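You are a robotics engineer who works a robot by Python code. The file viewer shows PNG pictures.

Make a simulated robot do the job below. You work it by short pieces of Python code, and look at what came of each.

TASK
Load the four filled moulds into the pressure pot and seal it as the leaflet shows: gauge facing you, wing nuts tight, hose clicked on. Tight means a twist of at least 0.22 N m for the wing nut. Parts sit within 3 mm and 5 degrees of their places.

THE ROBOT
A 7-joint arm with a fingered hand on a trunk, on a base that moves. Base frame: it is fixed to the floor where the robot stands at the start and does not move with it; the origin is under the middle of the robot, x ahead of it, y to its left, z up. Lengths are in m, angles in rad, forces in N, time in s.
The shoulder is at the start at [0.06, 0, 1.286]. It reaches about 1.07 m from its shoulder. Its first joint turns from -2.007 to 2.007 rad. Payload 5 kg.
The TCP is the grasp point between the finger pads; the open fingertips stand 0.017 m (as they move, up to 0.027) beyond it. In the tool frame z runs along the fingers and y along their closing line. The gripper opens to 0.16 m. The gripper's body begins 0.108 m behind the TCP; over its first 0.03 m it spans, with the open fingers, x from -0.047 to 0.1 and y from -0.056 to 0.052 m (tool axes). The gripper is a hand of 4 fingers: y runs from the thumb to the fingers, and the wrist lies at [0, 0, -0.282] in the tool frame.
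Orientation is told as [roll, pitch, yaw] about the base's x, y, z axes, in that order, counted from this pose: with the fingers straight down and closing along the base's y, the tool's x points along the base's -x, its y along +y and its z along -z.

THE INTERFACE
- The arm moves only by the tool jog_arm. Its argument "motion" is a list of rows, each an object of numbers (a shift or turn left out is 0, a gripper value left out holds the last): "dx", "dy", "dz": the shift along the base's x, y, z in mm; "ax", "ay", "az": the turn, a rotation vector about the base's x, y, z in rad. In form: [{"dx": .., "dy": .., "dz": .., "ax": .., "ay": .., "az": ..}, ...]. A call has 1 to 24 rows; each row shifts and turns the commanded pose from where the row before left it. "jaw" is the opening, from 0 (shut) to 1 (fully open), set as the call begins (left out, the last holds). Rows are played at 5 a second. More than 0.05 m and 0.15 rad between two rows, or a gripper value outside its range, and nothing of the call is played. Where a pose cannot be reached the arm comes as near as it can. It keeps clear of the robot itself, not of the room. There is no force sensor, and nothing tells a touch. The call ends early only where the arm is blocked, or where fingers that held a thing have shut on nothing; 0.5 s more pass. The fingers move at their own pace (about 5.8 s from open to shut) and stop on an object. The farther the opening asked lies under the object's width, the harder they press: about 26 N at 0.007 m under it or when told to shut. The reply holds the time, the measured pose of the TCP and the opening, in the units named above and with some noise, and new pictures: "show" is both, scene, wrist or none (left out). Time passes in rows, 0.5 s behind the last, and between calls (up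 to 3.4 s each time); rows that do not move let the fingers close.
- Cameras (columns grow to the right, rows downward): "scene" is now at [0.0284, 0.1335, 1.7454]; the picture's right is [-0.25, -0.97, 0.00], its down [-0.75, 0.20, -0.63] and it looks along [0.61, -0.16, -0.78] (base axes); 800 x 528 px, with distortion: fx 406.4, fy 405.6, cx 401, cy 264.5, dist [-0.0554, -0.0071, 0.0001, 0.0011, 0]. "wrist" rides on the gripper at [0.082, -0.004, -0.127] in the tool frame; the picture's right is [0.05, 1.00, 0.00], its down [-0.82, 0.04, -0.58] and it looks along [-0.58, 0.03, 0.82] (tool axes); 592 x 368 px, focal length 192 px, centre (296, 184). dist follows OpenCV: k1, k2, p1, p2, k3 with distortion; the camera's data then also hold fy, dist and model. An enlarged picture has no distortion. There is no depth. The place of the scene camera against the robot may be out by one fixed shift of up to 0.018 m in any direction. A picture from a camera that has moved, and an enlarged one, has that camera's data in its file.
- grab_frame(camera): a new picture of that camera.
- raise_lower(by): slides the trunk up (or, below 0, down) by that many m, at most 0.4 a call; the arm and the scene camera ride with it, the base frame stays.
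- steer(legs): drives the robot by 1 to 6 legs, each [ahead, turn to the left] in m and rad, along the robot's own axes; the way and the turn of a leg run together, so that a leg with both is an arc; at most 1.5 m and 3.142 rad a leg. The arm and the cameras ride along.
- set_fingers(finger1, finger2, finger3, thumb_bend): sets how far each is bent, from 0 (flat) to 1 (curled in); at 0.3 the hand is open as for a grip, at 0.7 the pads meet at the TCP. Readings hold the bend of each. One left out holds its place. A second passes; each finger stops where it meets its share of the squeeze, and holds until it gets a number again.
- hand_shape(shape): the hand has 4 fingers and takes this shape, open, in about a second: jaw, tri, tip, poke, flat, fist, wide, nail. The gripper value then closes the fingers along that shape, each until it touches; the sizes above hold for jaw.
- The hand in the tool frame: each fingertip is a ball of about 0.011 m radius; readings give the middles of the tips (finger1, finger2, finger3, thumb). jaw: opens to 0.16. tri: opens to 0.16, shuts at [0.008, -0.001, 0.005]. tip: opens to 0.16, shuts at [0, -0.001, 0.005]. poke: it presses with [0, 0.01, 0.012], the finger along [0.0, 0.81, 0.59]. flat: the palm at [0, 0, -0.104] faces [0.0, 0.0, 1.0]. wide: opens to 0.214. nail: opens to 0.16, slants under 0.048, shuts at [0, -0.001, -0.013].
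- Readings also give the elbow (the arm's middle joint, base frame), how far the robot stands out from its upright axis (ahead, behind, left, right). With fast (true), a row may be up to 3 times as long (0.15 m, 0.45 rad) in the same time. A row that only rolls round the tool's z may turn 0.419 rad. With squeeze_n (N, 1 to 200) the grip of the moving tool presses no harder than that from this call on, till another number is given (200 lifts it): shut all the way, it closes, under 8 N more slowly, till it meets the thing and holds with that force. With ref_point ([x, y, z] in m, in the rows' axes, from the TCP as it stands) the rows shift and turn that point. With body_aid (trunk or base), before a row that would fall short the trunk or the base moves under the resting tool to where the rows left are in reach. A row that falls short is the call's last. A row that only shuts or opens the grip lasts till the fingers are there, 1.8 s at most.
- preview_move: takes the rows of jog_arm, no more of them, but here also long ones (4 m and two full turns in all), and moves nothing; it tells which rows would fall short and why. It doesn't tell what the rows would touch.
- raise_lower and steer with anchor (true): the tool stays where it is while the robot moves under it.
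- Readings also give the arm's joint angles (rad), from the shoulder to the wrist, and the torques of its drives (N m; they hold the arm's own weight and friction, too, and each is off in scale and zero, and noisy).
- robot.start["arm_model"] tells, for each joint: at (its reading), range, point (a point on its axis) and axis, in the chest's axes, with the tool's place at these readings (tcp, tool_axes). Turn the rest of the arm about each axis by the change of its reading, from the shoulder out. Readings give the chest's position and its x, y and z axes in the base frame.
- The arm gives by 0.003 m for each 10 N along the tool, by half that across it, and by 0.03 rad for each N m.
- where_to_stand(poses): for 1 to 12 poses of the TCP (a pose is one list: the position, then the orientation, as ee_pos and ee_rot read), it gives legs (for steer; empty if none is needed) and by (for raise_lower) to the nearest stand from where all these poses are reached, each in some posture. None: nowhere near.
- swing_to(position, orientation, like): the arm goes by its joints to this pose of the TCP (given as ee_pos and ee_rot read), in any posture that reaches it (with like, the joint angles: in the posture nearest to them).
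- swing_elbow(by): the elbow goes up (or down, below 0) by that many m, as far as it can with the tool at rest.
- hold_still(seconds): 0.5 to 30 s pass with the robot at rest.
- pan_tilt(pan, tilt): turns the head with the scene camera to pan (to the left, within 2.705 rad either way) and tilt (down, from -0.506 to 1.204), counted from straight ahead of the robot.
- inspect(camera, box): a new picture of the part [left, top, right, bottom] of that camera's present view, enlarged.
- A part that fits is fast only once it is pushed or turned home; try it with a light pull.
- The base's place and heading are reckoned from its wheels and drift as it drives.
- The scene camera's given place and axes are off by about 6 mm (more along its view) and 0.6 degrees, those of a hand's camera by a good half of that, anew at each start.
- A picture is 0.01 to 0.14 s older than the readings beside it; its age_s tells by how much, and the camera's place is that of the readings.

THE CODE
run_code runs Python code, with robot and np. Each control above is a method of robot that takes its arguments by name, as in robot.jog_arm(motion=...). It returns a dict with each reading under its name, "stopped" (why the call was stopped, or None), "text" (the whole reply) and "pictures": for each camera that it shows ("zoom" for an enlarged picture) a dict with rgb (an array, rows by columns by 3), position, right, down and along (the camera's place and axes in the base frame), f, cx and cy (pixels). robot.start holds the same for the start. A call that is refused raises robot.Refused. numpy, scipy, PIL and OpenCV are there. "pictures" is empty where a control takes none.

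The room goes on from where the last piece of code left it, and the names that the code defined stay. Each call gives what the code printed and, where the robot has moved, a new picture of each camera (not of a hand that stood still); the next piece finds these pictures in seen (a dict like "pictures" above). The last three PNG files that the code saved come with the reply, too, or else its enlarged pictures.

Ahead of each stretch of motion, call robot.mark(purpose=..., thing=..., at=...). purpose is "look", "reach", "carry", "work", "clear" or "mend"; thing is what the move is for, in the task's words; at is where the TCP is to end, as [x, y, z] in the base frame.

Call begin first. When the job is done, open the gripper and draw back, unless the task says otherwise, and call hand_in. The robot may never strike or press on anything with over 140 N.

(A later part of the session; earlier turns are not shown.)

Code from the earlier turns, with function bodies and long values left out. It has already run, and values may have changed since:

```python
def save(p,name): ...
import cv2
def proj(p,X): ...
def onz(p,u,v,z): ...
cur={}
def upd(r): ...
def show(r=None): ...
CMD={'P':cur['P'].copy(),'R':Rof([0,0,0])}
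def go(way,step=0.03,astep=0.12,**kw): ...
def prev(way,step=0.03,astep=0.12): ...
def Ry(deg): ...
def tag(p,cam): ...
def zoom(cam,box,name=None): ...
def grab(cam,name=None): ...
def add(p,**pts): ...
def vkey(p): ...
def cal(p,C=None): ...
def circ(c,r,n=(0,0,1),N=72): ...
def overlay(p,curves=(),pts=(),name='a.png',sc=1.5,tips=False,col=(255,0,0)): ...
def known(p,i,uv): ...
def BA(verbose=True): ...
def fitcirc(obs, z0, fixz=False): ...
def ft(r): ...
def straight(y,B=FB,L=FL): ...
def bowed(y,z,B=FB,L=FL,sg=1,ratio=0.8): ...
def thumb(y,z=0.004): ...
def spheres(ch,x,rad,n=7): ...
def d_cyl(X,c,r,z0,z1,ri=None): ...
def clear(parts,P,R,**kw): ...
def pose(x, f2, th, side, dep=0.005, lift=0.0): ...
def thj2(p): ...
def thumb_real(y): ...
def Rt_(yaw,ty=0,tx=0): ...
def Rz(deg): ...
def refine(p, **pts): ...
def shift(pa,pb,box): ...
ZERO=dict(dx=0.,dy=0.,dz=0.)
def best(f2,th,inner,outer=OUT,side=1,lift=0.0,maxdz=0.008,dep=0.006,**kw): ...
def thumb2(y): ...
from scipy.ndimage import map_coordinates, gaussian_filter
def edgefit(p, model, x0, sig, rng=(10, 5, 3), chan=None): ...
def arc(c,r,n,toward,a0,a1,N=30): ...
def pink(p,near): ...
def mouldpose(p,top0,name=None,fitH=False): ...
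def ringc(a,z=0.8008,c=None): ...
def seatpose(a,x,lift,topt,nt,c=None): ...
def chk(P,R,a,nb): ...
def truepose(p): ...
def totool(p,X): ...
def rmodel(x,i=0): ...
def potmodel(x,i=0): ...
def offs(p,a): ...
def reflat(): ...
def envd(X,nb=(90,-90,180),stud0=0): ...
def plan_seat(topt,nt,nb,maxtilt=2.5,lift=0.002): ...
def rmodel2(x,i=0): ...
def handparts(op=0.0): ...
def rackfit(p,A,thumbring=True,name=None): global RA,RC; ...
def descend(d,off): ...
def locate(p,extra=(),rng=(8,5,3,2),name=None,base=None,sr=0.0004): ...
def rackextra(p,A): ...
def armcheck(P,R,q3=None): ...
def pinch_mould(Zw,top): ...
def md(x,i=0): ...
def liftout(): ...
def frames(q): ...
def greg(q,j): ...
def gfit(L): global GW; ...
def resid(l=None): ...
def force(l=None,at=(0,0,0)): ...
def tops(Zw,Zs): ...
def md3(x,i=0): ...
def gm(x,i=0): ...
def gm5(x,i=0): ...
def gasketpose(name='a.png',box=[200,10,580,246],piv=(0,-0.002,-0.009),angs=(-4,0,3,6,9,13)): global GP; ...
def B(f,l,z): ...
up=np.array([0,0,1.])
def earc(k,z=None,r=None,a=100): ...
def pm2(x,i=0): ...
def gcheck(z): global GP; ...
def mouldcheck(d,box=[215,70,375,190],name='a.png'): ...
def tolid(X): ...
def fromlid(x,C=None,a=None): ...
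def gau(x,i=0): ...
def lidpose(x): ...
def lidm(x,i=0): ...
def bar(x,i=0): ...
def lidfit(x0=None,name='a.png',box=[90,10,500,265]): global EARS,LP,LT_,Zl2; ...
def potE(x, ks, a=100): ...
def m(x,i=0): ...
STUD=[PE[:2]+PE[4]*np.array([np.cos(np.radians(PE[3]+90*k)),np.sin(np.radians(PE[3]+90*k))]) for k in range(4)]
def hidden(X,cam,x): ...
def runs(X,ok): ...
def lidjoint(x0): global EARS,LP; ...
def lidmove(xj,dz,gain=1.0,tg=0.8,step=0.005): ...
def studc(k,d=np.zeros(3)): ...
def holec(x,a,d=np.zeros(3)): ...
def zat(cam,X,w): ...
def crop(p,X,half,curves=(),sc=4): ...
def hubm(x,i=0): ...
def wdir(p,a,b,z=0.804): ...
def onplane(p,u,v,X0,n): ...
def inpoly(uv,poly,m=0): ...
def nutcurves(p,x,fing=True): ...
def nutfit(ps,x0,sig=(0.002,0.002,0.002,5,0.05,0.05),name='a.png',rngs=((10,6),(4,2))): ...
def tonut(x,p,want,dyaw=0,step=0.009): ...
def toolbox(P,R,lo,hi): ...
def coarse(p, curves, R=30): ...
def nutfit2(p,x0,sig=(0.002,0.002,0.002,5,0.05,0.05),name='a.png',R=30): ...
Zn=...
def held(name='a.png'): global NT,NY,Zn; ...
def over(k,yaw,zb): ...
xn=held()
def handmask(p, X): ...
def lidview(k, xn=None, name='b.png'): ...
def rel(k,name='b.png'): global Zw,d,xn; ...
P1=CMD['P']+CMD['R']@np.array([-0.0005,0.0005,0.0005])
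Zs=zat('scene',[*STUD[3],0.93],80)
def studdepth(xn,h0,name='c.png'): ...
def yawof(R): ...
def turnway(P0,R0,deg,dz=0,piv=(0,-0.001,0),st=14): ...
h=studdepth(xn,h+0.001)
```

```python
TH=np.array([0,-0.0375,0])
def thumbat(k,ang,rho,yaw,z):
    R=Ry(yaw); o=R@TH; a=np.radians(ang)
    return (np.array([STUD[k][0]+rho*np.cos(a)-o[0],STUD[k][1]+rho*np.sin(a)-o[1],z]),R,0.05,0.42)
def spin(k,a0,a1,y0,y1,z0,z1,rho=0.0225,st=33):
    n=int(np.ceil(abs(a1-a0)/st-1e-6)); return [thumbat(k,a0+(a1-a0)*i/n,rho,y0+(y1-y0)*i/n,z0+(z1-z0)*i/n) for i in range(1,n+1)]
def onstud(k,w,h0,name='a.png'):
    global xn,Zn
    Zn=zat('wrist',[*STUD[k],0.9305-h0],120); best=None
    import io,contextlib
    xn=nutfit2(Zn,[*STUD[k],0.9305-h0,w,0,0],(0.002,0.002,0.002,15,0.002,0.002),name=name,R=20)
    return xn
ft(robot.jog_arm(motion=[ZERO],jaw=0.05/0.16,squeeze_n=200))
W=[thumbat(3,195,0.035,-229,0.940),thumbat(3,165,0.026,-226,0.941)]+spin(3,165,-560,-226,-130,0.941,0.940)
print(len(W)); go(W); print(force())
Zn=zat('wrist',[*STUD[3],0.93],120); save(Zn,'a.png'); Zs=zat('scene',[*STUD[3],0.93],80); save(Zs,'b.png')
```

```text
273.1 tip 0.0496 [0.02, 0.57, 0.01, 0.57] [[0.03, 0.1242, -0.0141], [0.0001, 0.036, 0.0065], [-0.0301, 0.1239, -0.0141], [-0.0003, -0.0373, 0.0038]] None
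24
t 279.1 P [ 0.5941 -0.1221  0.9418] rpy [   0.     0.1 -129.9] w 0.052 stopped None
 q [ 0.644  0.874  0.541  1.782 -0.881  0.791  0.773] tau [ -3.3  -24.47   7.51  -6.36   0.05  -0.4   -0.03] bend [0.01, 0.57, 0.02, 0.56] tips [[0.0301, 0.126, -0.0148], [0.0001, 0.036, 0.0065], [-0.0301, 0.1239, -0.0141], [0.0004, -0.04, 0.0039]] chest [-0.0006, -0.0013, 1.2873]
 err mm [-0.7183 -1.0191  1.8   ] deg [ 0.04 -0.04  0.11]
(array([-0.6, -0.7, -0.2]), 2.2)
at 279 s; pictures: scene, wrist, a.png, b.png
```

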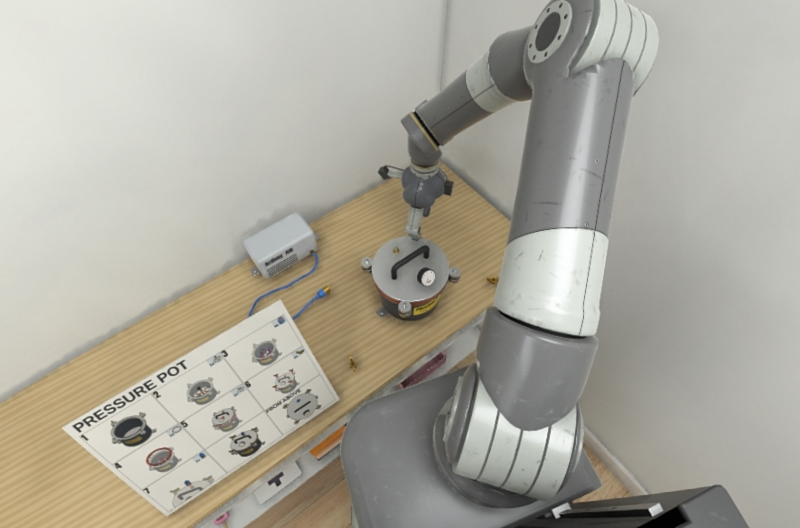

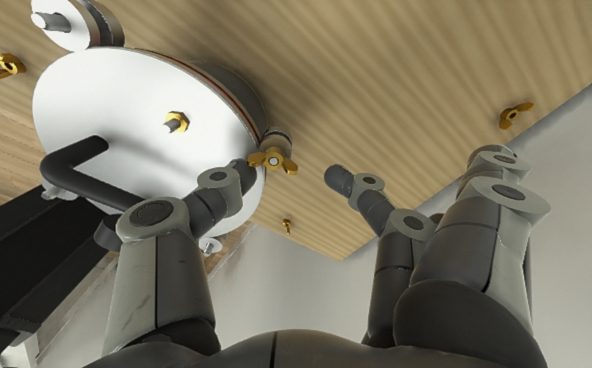

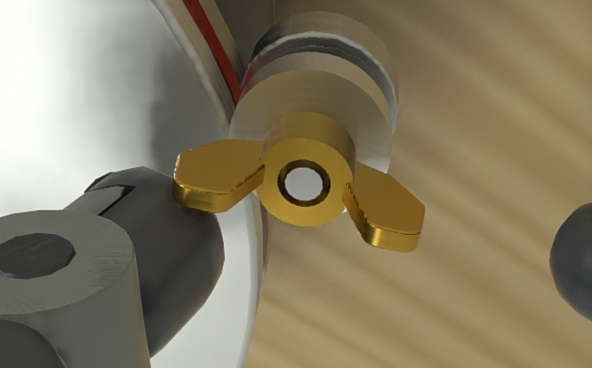

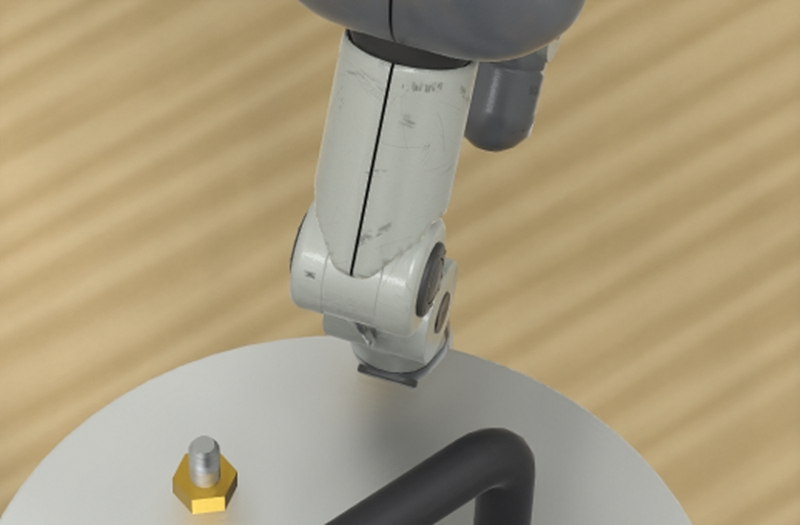

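```python
xn=onstud(3,125,0.0008); h=studdepth(xn,0.0008,'b.png')
```

```text
nut [  0.5884  -0.1058   0.9298 128.8694] tilt [-0.1  0.1](174, 0.27) tool mm [  8.2 -15.3  11.5] rel z,x,y [-101.3    0.1   -0.4]
nut [  0.5885  -0.1057   0.9301 128.9787] tilt [-0.5  0.3](174, 0.34) tool mm [  8.3 -15.3  11.2] rel z,x,y [-101.2    0.2   -0.7]
stud top above hub top mm [0.2243 0.0083] (40, 0.17)
at 279 s; pictures: a.png, b.png
```

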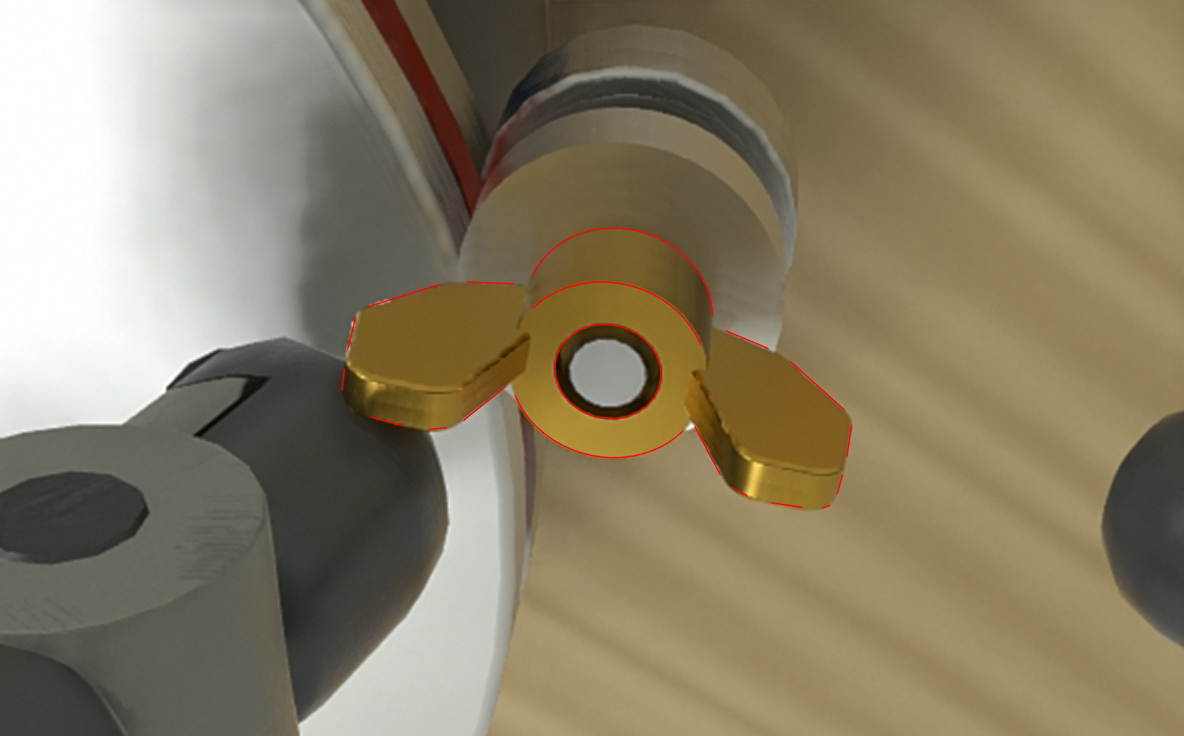

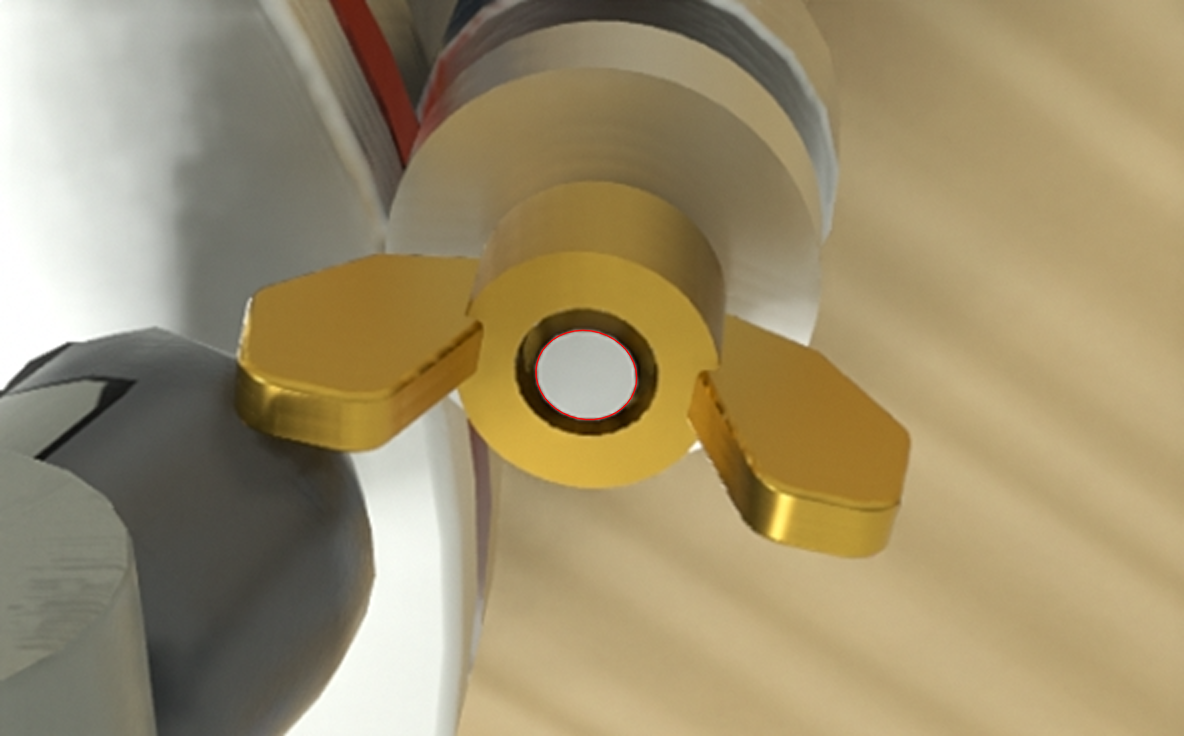

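```python
TH=np.array([0,-0.0388,0])
W=spin(3,160,160-540,-130,-70,0.938,0.9372,rho=0.0198)
print(len(W)); go(W); print(force())
xn=onstud(3,120,0.002); h=studdepth(xn,0.002,'b.png')
```

```text
17
t 283.0 P [ 0.6428 -0.0951  0.9376] rpy [ -0.1   0.1 -70.2] w 0.0473 stopped None
 q [ 0.654  1.014  0.698  1.621 -1.086  0.967 -0.202] tau [ -1.77 -25.33   7.56  -6.28  -0.46   0.01  -0.09] bend [0.01, 0.57, 0.02, 0.59] tips [[0.0301, 0.126, -0.0148], [0.0001, 0.036, 0.0065], [-0.0301, 0.1239, -0.0141], [0.0001, -0.0335, 0.0024]] chest [-0.0004, -0.001, 1.2878]
 err mm [0.4993 3.0734 0.4   ] deg [ 0.07  0.15 -0.19]
(array([0.4, 2.3, 1.8]), 1.2)
nut [  0.5884  -0.1037   0.9288 120.2002] tilt [-0.1  0.1](112, 0.46) tool mm [  8.9 -54.8  10. ] rel z,x,y [-169.5   -0.    -0.2]
nut [  0.5884  -0.1036   0.9288 119.6688] tilt [-0.6  0.6](109, 0.25) tool mm [  8.9 -54.7  10. ] rel z,x,y [-170.1   -0.7   -0.5]
stud top above hub top mm [ 2.0419 -0.0626] (40, 0.33)
at 283 s; pictures: scene, wrist, a.png, b.png
```

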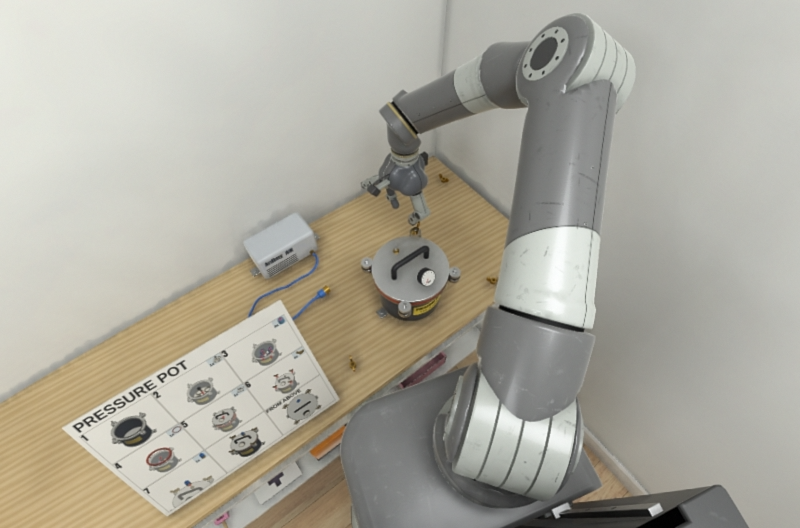

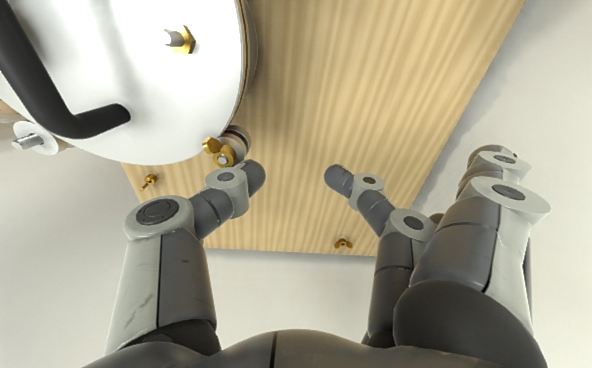

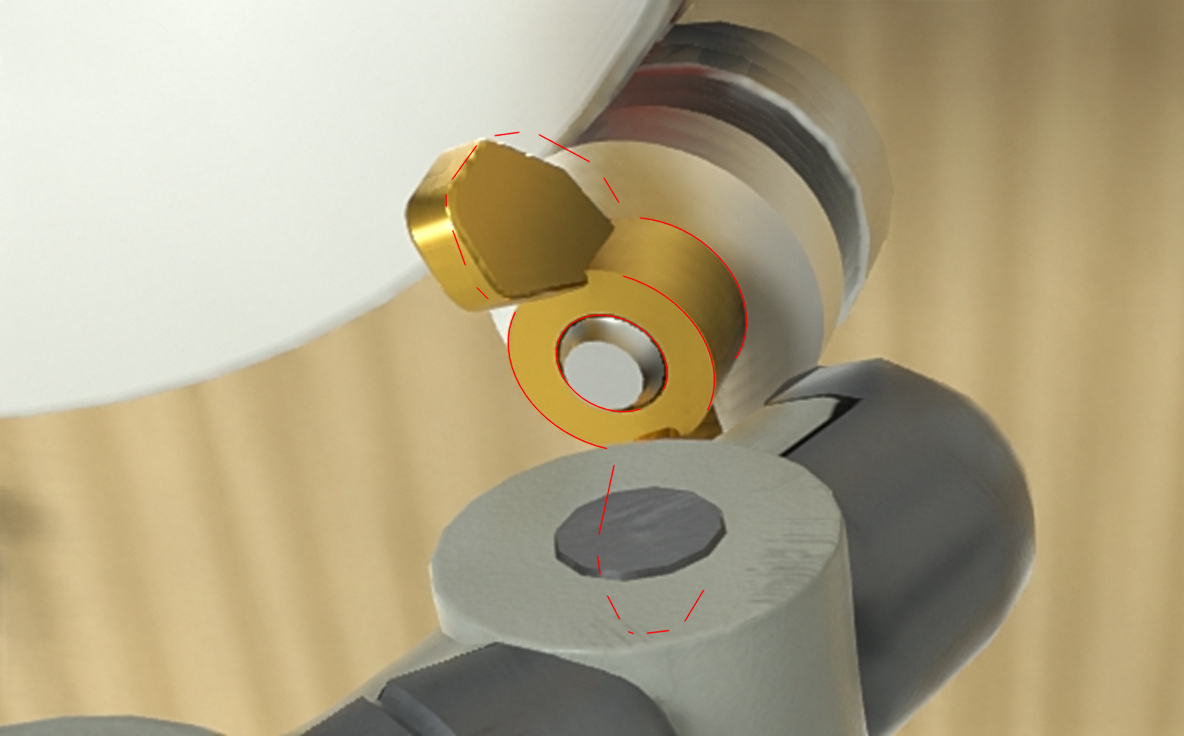

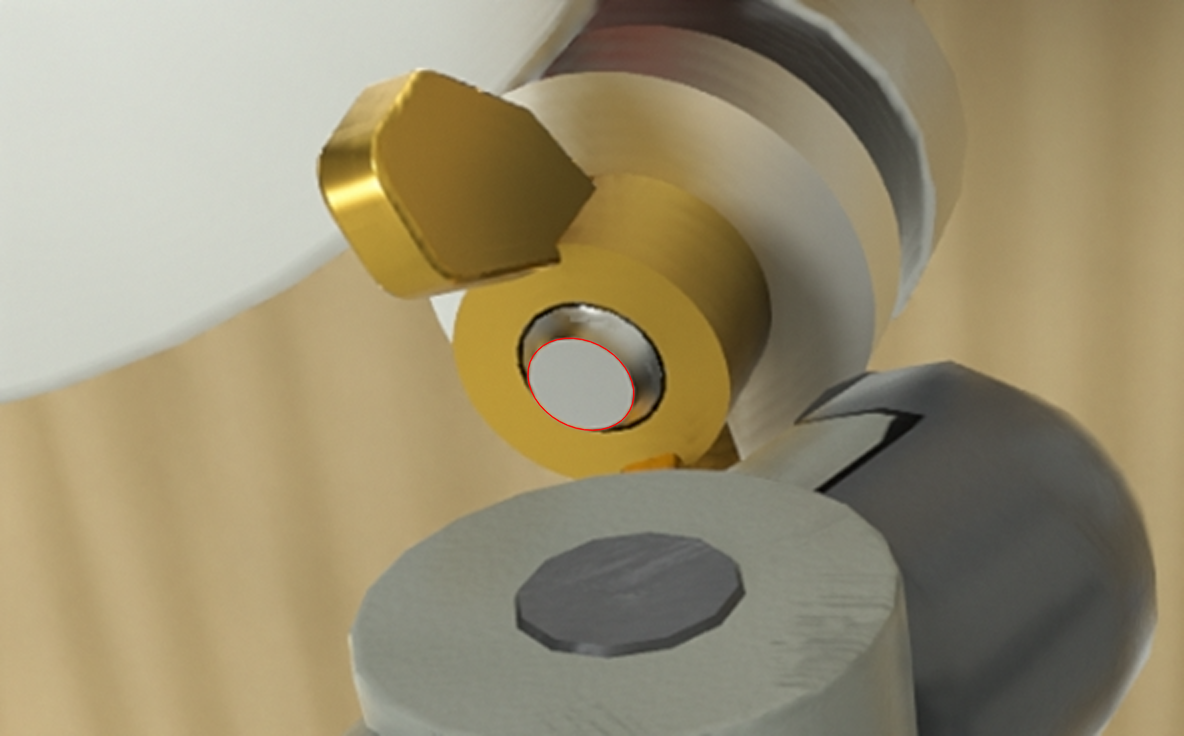

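```python
print(force(at=(0,-0.04,0.003)))
def fork(k,a0,a1,y0,z0,z1,n=7,ty0=0.0388,ty1=0.0185,rho=0.0192):
    global TH
    W=[]; y1=a1+90
    y1+=360*np.round((y0-y1)/360)
    for i in range(1,n+1):
        s=i/n; ty=max(ty1,ty0-0.0138*(0.2*i+0.05)); TH=np.array([0,-ty,0])
        W.append(thumbat(k,a0+(a1-a0)*s,min(rho,ty-0.0008),y0+(y1-y0)*s,z0+(z1-z0)*s))
    TH=np.array([0,-0.0388,0]); return W
W=fork(3,-20,-95,-70,0.9372,0.9365,n=8)
go(W,jaw=0.012/0.16); print(force(),resid(cur)[-1])
xn=onstud(3,50,0.0023); h=studdepth(xn,0.0023,'b.png')
```

```text
(array([0.8, 2.2, 1.5]), 1.8)
t 285.1 P [ 0.598  -0.1014  0.9389] rpy [ 0.1 -0.9 -4.5] w 0.0146 stopped None
 q [ 0.806  0.984  0.81   1.81  -1.239  0.927 -1.208] tau [  1.24 -17.19   1.96   5.28   2.05   6.22  -0.14] bend [0.08, 0.65, 0.07, 0.67] tips [[0.0299, 0.1174, -0.0086], [-0.0005, 0.0218, 0.0074], [-0.0293, 0.1187, -0.0097], [0.0, -0.0168, 0.003]] chest [0.0018, 0.0004, 1.2857]
 err mm [10.6956  2.4749  2.4   ] deg [-0.01 -0.86  0.47]
(array([25.6,  3.3,  0.6]), 3.4) -0.04287364150881219
nut [ 0.587  -0.1041  0.9283 48.848 ] tilt [-0.1 -0. ](97, 0.46) tool mm [ 9.8 -3.6 11.5] rel z,x,y [53.3 -0.2  0.7]
nut [ 0.5869 -0.1041  0.9285 49.1266] tilt [-0.1 -0.5](84, 0.24) tool mm [ 9.9 -3.6 11.3] rel z,x,y [53.5 -0.1  0.2]
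stud top above hub top mm [ 2.3834 -0.0022] (38, 0.35)
at 285 s; pictures: scene, wrist, a.png, b.png
```

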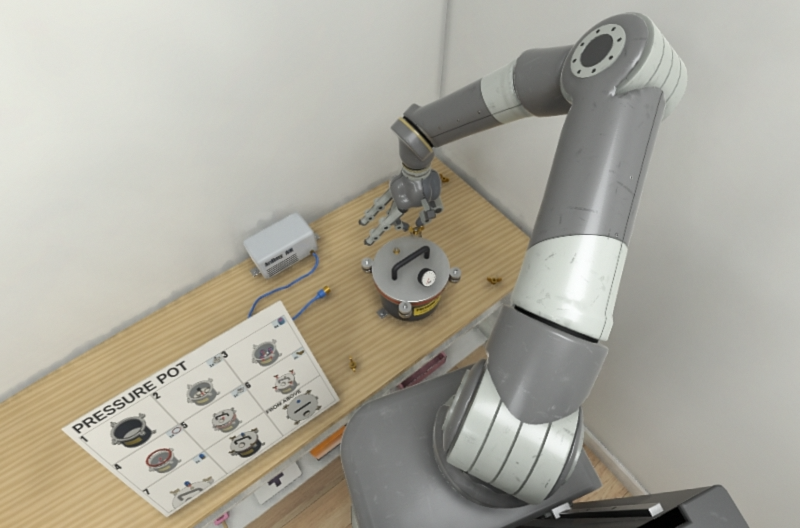

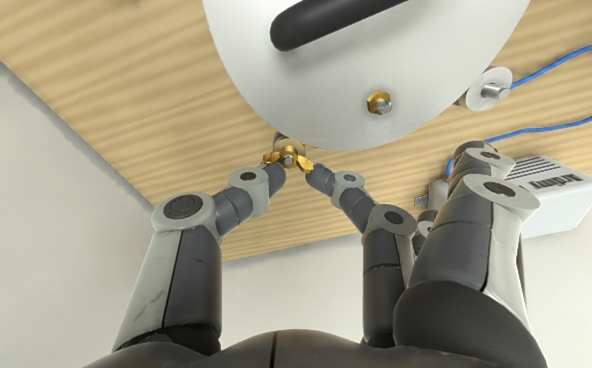

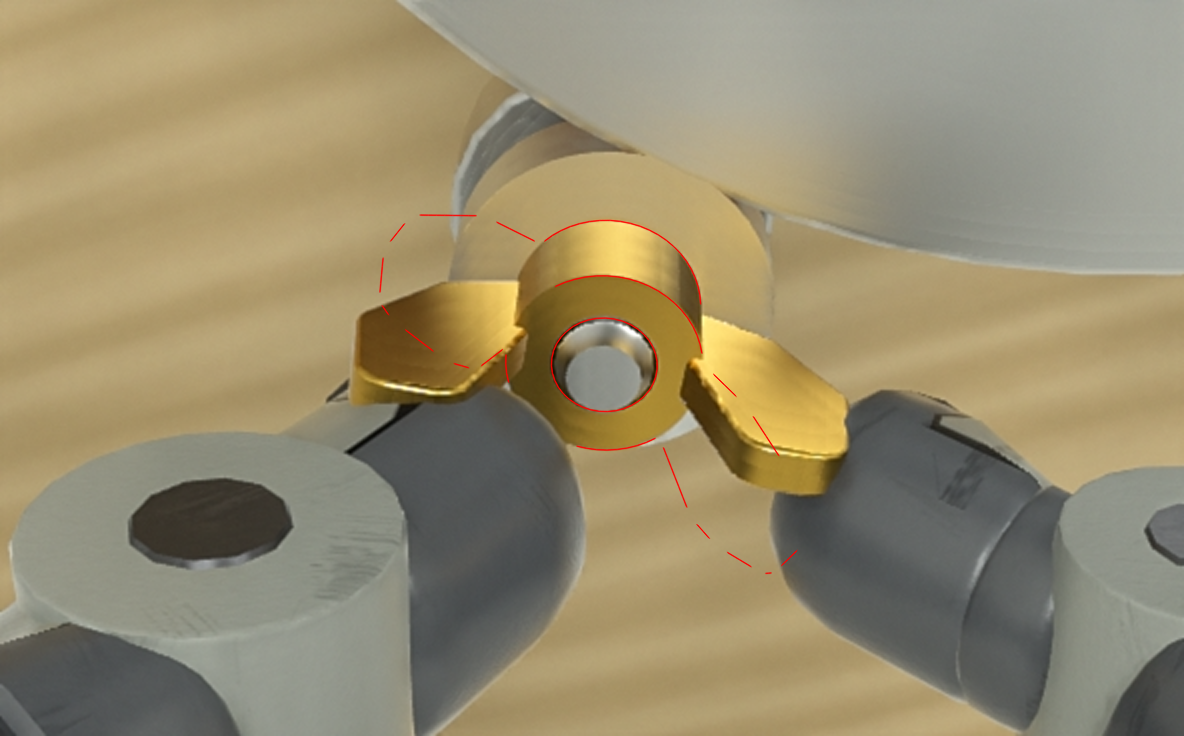

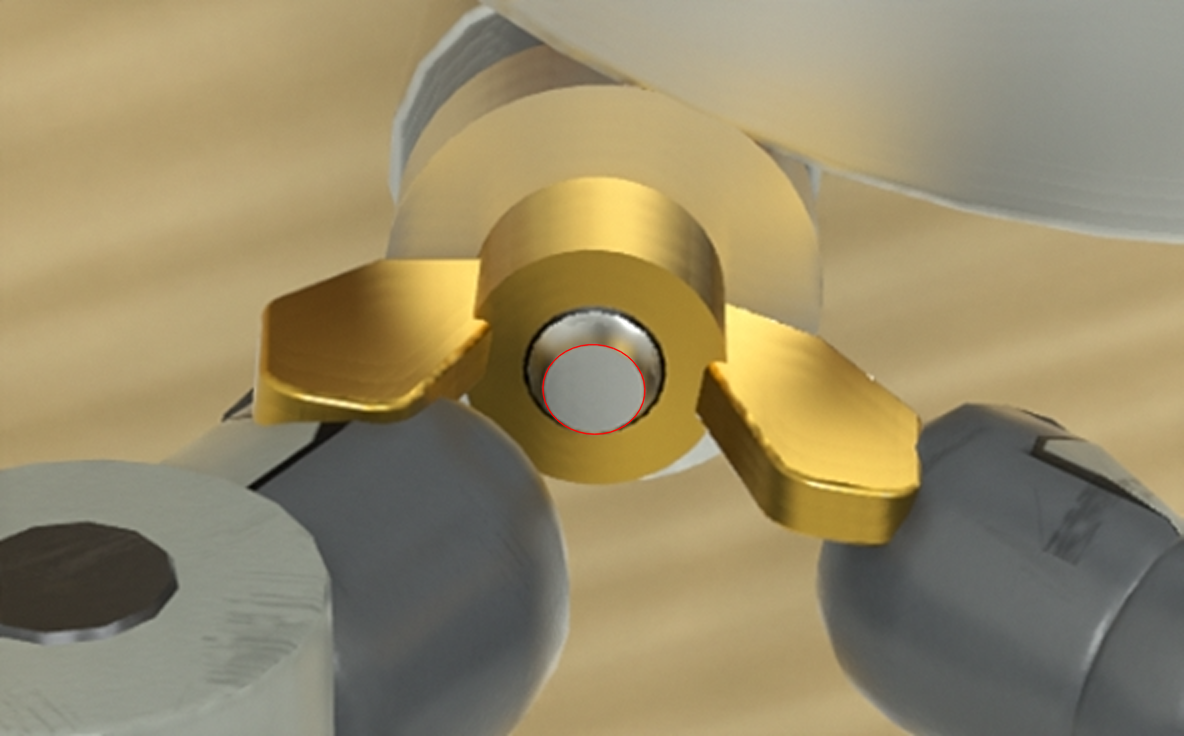

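```python
def onstud(k,w,h0,name='a.png',span=40):
    global xn,Zn
    Zn=zat('wrist',[*STUD[k],0.9305-h0],120); q=cal(Zn)
    im=gaussian_filter(cv2.cvtColor(Zn['rgb'],cv2.COLOR_RGB2LAB).astype(float),(1.5,1.5,0))*[1,2,2]; gy,gx=np.gradient(im,axis=(0,1))
    c=np.array([*STUD[k],0.9305-h0]); hub=lambda x,i=0:[circ(x,0.008,N=60),circ(x,0.0043,N=40)]
    d=coarse(Zn,hub(c)+[arc(c-up*0.0104,0.008,up,q['position']-c,-60,60)],25); c=onz(q,*proj(q,c+d)[0],c[2]); c,e=edgefit(Zn,hub,c,[0.002,0.002,0.001],rng=(3,2))
    S=[]
    for a in np.arange(w-span,w+span+1,2.):
        s=0;n_=0
        for X in nutcurves(Zn,[*c,a,0,0]):
            if np.hypot(*X[0,:2])<0.0085: continue
            uv=proj(q,c+X@Rz(a).T); t=np.gradient(uv,axis=0); n=np.stack([-t[:,1],t[:,0]],1); n/=np.linalg.norm(n,axis=1)[:,None]+1e-9
            u=np.clip(uv[:,0].round().astype(int),0,591); v=np.clip(uv[:,1].round().astype(int),0,367)
            s+=np.minimum(np.linalg.norm(gx[v,u]*n[:,:1]+gy[v,u]*n[:,1:],axis=1),10).sum(); n_+=len(u)
        S.append((s/(n_+10),a))
    xn=nutfit([Zn],[*c,max(S)[1],0,0],(0.002,0.002,0.002,5,0.002,0.002),name=name,rngs=((4,2),)); return xn
robot.mark(purpose='mend',thing='wing nut',at=[float(STUD[3][0]),float(STUD[3][1]),0.937])
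W=[]
for i,(a,y) in enumerate([(-70,-5),(-70,-5),(-74,-7),(-88,-14),(-110,-26),(-135,-40),(-160,-54),(-185,-68),(-205,-80)],1):
    TH=np.array([0,-min(0.0388,0.018+0.0138*(0.2*i+0.05)),0]); W.append(thumbat(3,a,0.0185,y,0.937))
TH=np.array([0,-0.0388,0])
go(W,jaw=0.05/0.16); print(force(at=(0,-0.038,0.003)))
xn=onstud(3,125,0.0028); h=studdepth(xn,0.0028,'b.png')
```

```text
Traceback (most recent call last):
  File "code170", line 22, in <module>
    go(W,jaw=0.05/0.16); print(force(at=(0,-0.038,0.003)))
    ~~^^^^^^^^^^^^^^^^^
  File "code12", line 16, in go
    r=robot.jog_arm(motion=rows[i:i+24],**(kw if i==0 else {})); upd(r)
Refused: row 6 steps farther than a row can; nothing moved
at 285 s; pictures: scene, wrist
```

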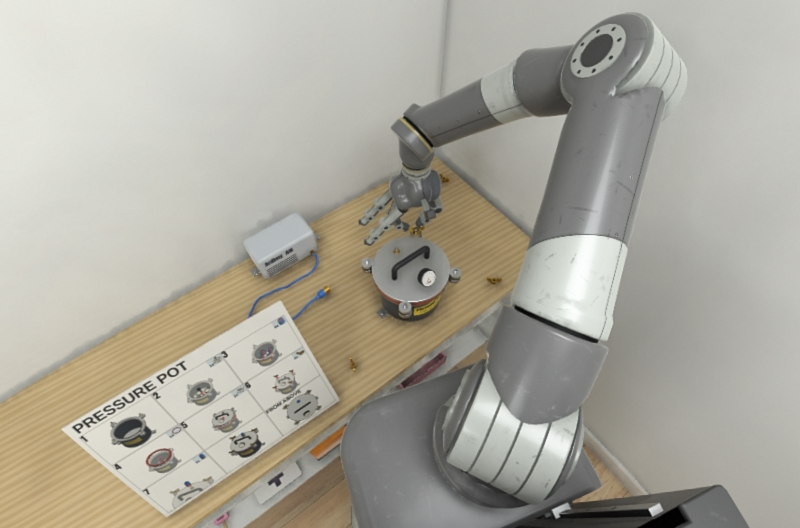

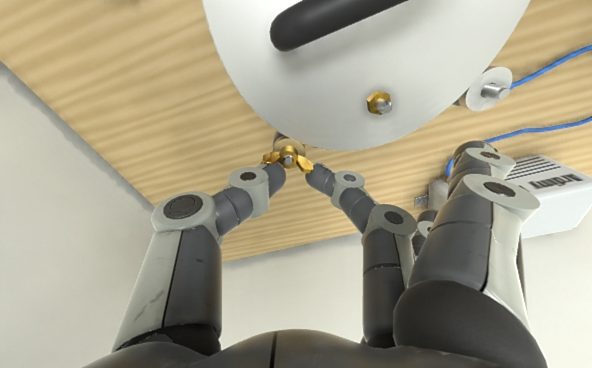

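```python
W=[]
for i,(a,y) in enumerate([(-70,-7),(-70,-13),(-74,-21),(-86,-29),(-104,-37),(-124,-45),(-144,-53),(-164,-61),(-184,-69),(-200,-77)],1):
    TH=np.array([0,-min(0.0388,0.018+0.0138*(0.2*i+0.05)),0]); W.append(thumbat(3,a,0.0185,y,0.937))
TH=np.array([0,-0.0388,0])
go(W,jaw=0.05/0.16); print(force(at=(0,-0.038,0.003)))
xn=onstud(3,130,0.0028); h=studdepth(xn,0.0028,'b.png')
```

```text
t 287.6 P [ 0.6073 -0.0903  0.9372] rpy [ -0.3   0.  -77.3] w 0.0485 stopped None
 q [ 0.668  0.946  0.67   1.752 -1.061  0.88  -0.012] tau [ -4.19 -24.74  10.66  -6.52   0.19  -0.96  -0.01] bend [0.01, 0.57, 0.02, 0.59] tips [[0.0297, 0.1257, -0.0147], [-0.0003, 0.0357, 0.0061], [-0.0303, 0.1235, -0.0152], [-0.0003, -0.0365, 0.0041]] chest [-0.0008, -0.0003, 1.2878]
 err mm [-0.356  -0.6837  0.2   ] deg [-0.08  0.34 -0.35]
(array([-2.7, -2.3,  0.2]), 1.9)
nut [  0.5888  -0.1038   0.9279 110.717 ] tilt [-0.1  0. ](119, 0.34) tool mm [ -9.9 -21.5  10.4] rel z,x,y [-171.9    0.2   -0.1]
nut [  0.5888  -0.1038   0.928  110.6339] tilt [-0.5  0. ](119, 0.27) tool mm [ -9.9 -21.5  10.4] rel z,x,y [-172.     0.1   -0.6]
stud top above hub top mm [ 2.7777 -0.0628] (40, 0.14)
at 288 s; pictures: scene, wrist, a.png, b.png
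```

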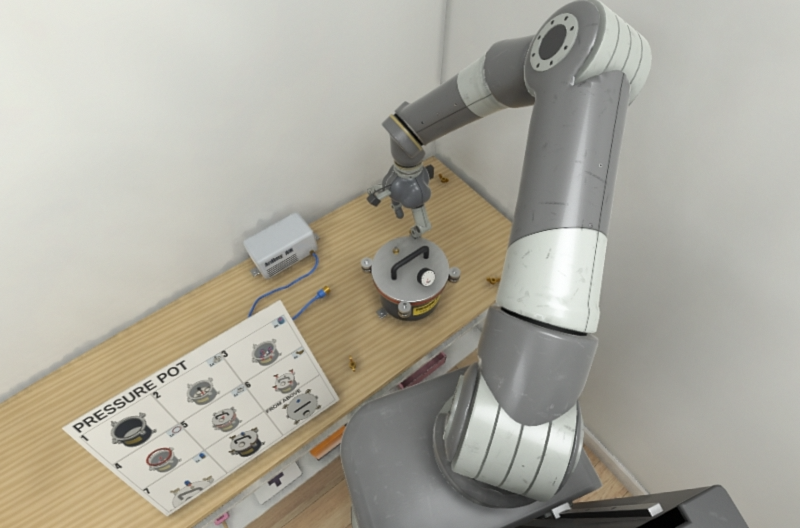

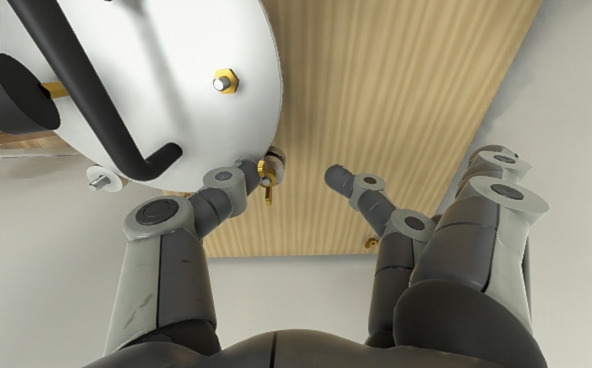

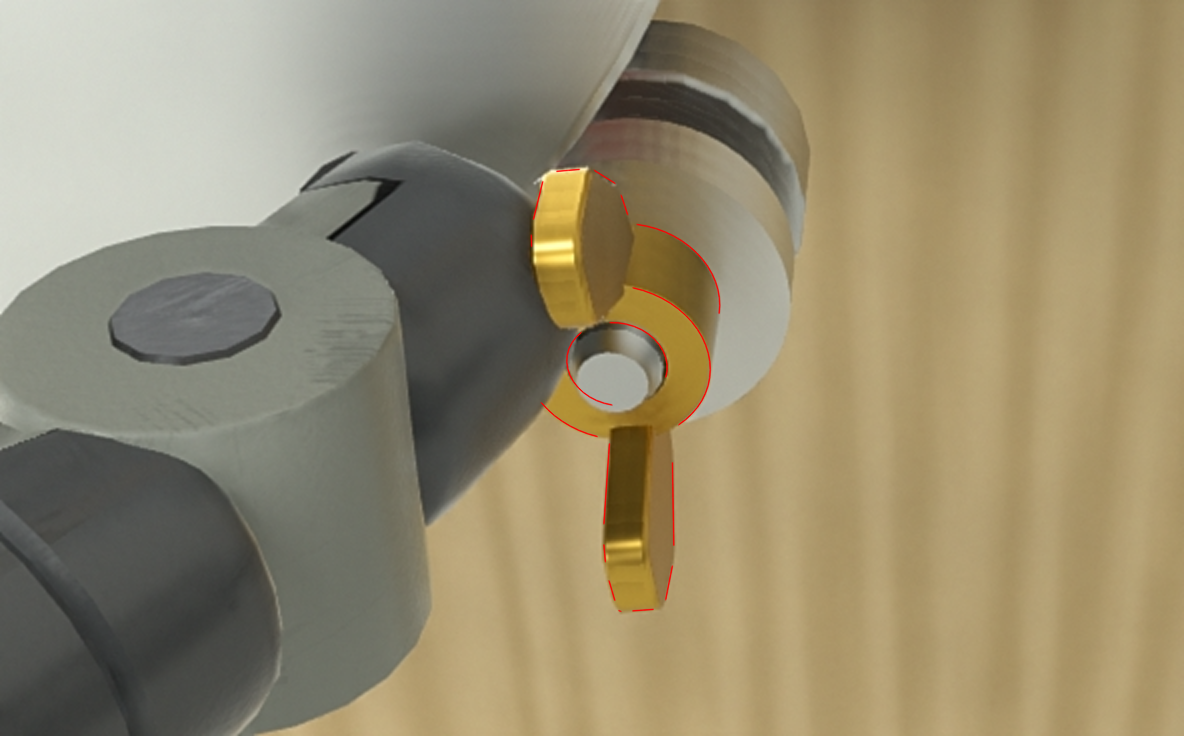

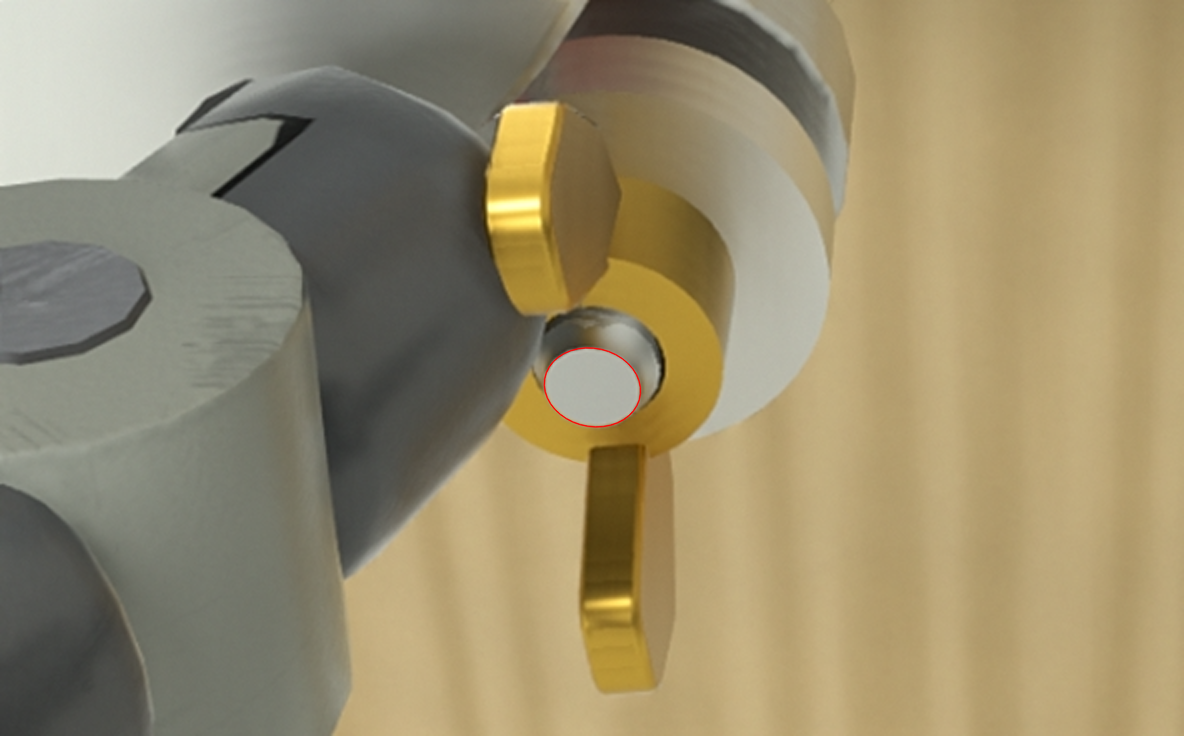

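```python
def twist(k,w,h0,name='a.png'):
    onstud(k,w,h0,name); P_,R_=truepose(Zn); t=np.array(cur['fingertips'][3]); T=P_+R_@t-xn[:3]
    a=np.radians(xn[3]); ew=np.array([np.cos(a),np.sin(a),0]); ew*=np.sign(ew@T); en=np.cross(up,ew)
    F,q=force(at=t); C=ew*min(T@ew,0.0195)+en*0.002
    print('wing',round(np.degrees(np.arctan2(ew[1],ew[0])),1),'thumb along',round(T@ew*1000,1),'across',round(T@en*1000,1),'z',round(T[2]*1000,1),'F',F,q,'Fn',round(F@en,1),'twist',round(np.cross(C,F)[2],3))
    return np.cross(C,F)[2]
robot.mark(purpose='work',thing='wing nut',at=[float(STUD[3][0]),float(STUD[3][1]),0.937])
go(spin(3,160,100,-77,-109,0.937,0.9365,rho=0.0198,st=15))
tw=twist(3,62,0.003); h=studdepth(xn,0.003,'b.png')
```

```text
t 288.8 P [ 0.6193 -0.0974  0.9374] rpy [  -0.1   -0.2 -109.4] w 0.0509 stopped None
 q [ 0.613  0.935  0.595  1.707 -0.965  0.86   0.475] tau [ -3.47 -26.28   8.6   -7.58  -0.25  -0.95  -0.15] bend [0.01, 0.57, 0.02, 0.57] tips [[0.0297, 0.1257, -0.0147], [-0.0003, 0.0357, 0.0061], [-0.0303, 0.1235, -0.0152], [0.0008, -0.0381, 0.0038]] chest [-0.0006, -0.0001, 1.2875]
 err mm [-1.1826  0.4047  0.9   ] deg [-0.2   0.13 -0.38]
nut [ 0.588  -0.1053  0.9264 60.6299] tilt [-0.   0.1](107, 0.44) tool mm [-18.2 -27.5  10.2] rel z,x,y [170.   -0.1   0.2]
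wing 60.6 thumb along 16.9 across 13.8 z 6.3 F [-2.9  0.1 -0.1] 3.1 Fn 2.6 twist 0.046
nut [ 0.5878 -0.1055  0.9261 59.5355] tilt [-0.4  0.9](102, 0.29) tool mm [-18.4 -27.5  10.6] rel z,x,y [168.9  -0.7  -0.4]
stud top above hub top mm [ 2.8793 -0.1032] (40, 0.13)
at 289 s; pictures: scene, wrist, a.png, b.png
```

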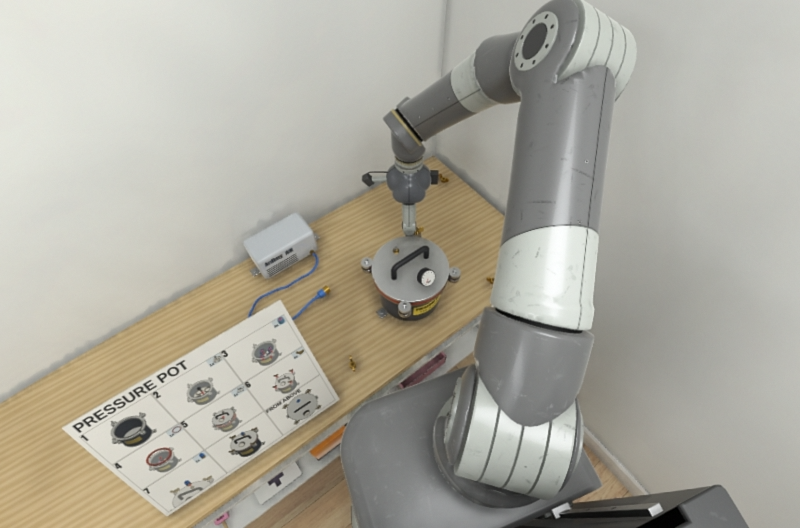

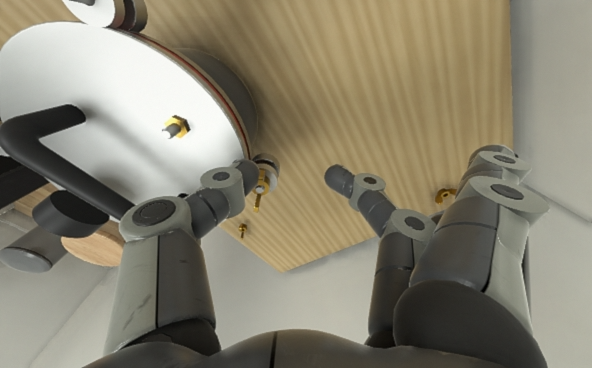

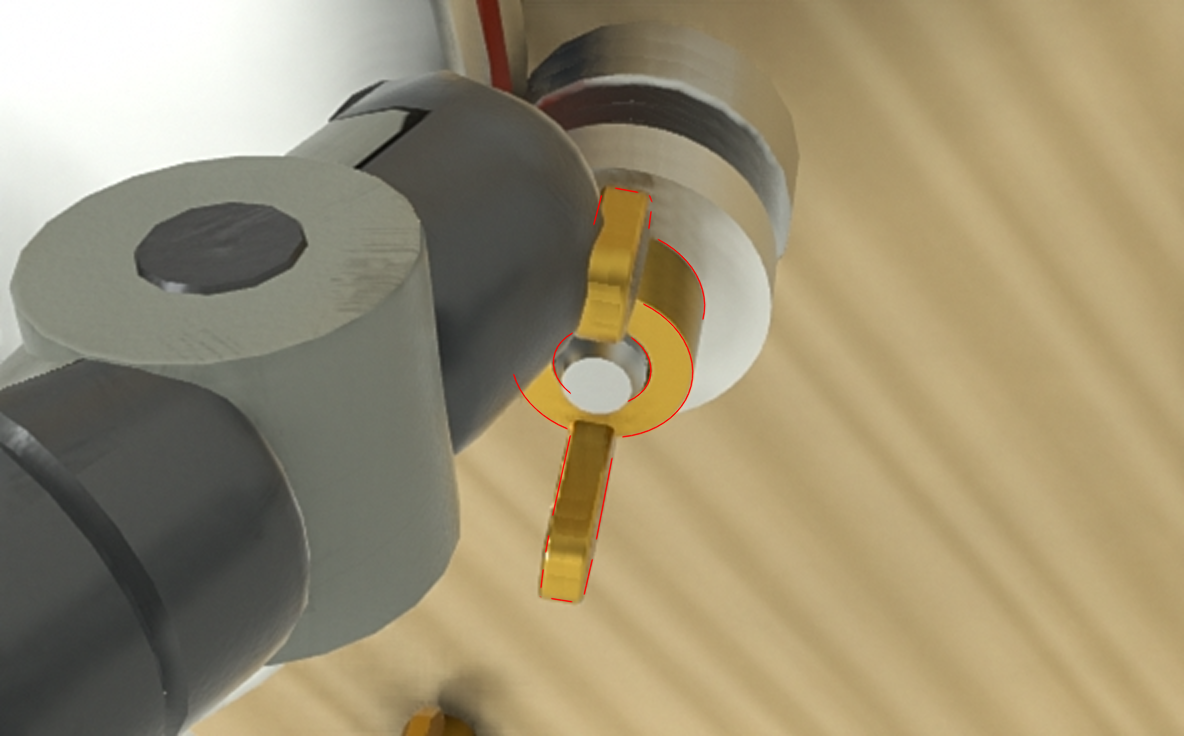

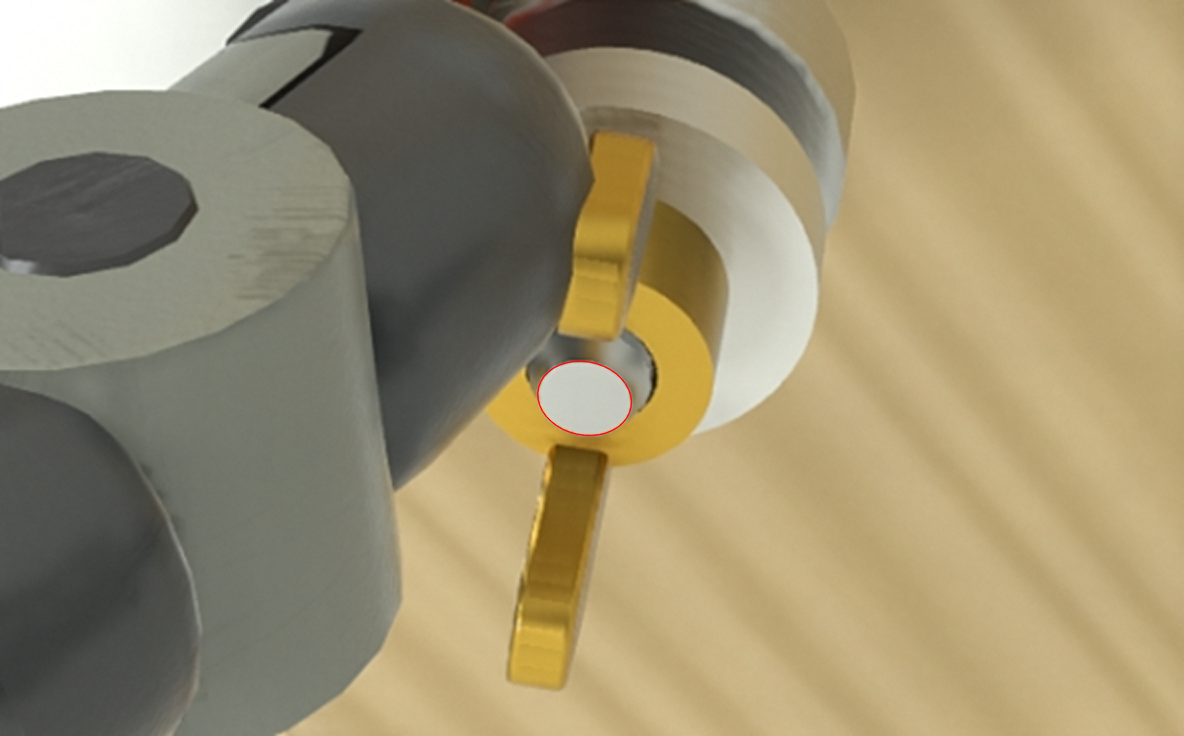

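```python
go(spin(3,100,60,-109,-149,0.9365,0.9365,rho=0.018,st=8))
tw=twist(3,25,0.003); h=studdepth(xn,0.003,'b.png')
```

```text
t 290.1 P [ 0.6171 -0.1195  0.9385] rpy [  -0.1    0.2 -149.1] w 0.0521 stopped None
 q [ 0.586  0.902  0.496  1.705 -0.826  0.806  1.054] tau [ -1.09 -26.53   4.75  -8.3   -0.67  -0.2   -0.16] bend [0.01, 0.57, 0.02, 0.57] tips [[0.0297, 0.1257, -0.0147], [-0.0003, 0.0357, 0.0061], [-0.0303, 0.1235, -0.0152], [0.0003, -0.0391, 0.0043]] chest [-0.0009, -0.0002, 1.2892]
 err mm [0.8818 2.8415 2.    ] deg [ 0.17 -0.17 -0.08]
nut [ 0.587  -0.1051  0.9285 25.8183] tilt [-0.  0.](106, 0.34) tool mm [-17.2 -27.6  10.9] rel z,x,y [174.8   0.1  -0.3]
wing 25.8 thumb along 16.3 across 13.0 z 6.7 F [-0.1  3.6 -1.5] 1.0 Fn 3.3 twist 0.051
nut [ 0.5869 -0.1051  0.9283 25.9648] tilt [-0.4  0.7](112, 0.37) tool mm [-17.3 -27.6  11.1] rel z,x,y [175.    0.2  -1.1]
stud top above hub top mm [ 2.9733 -0.0246] (39, 0.12)
at 290 s; pictures: scene, wrist, a.png, b.png
```

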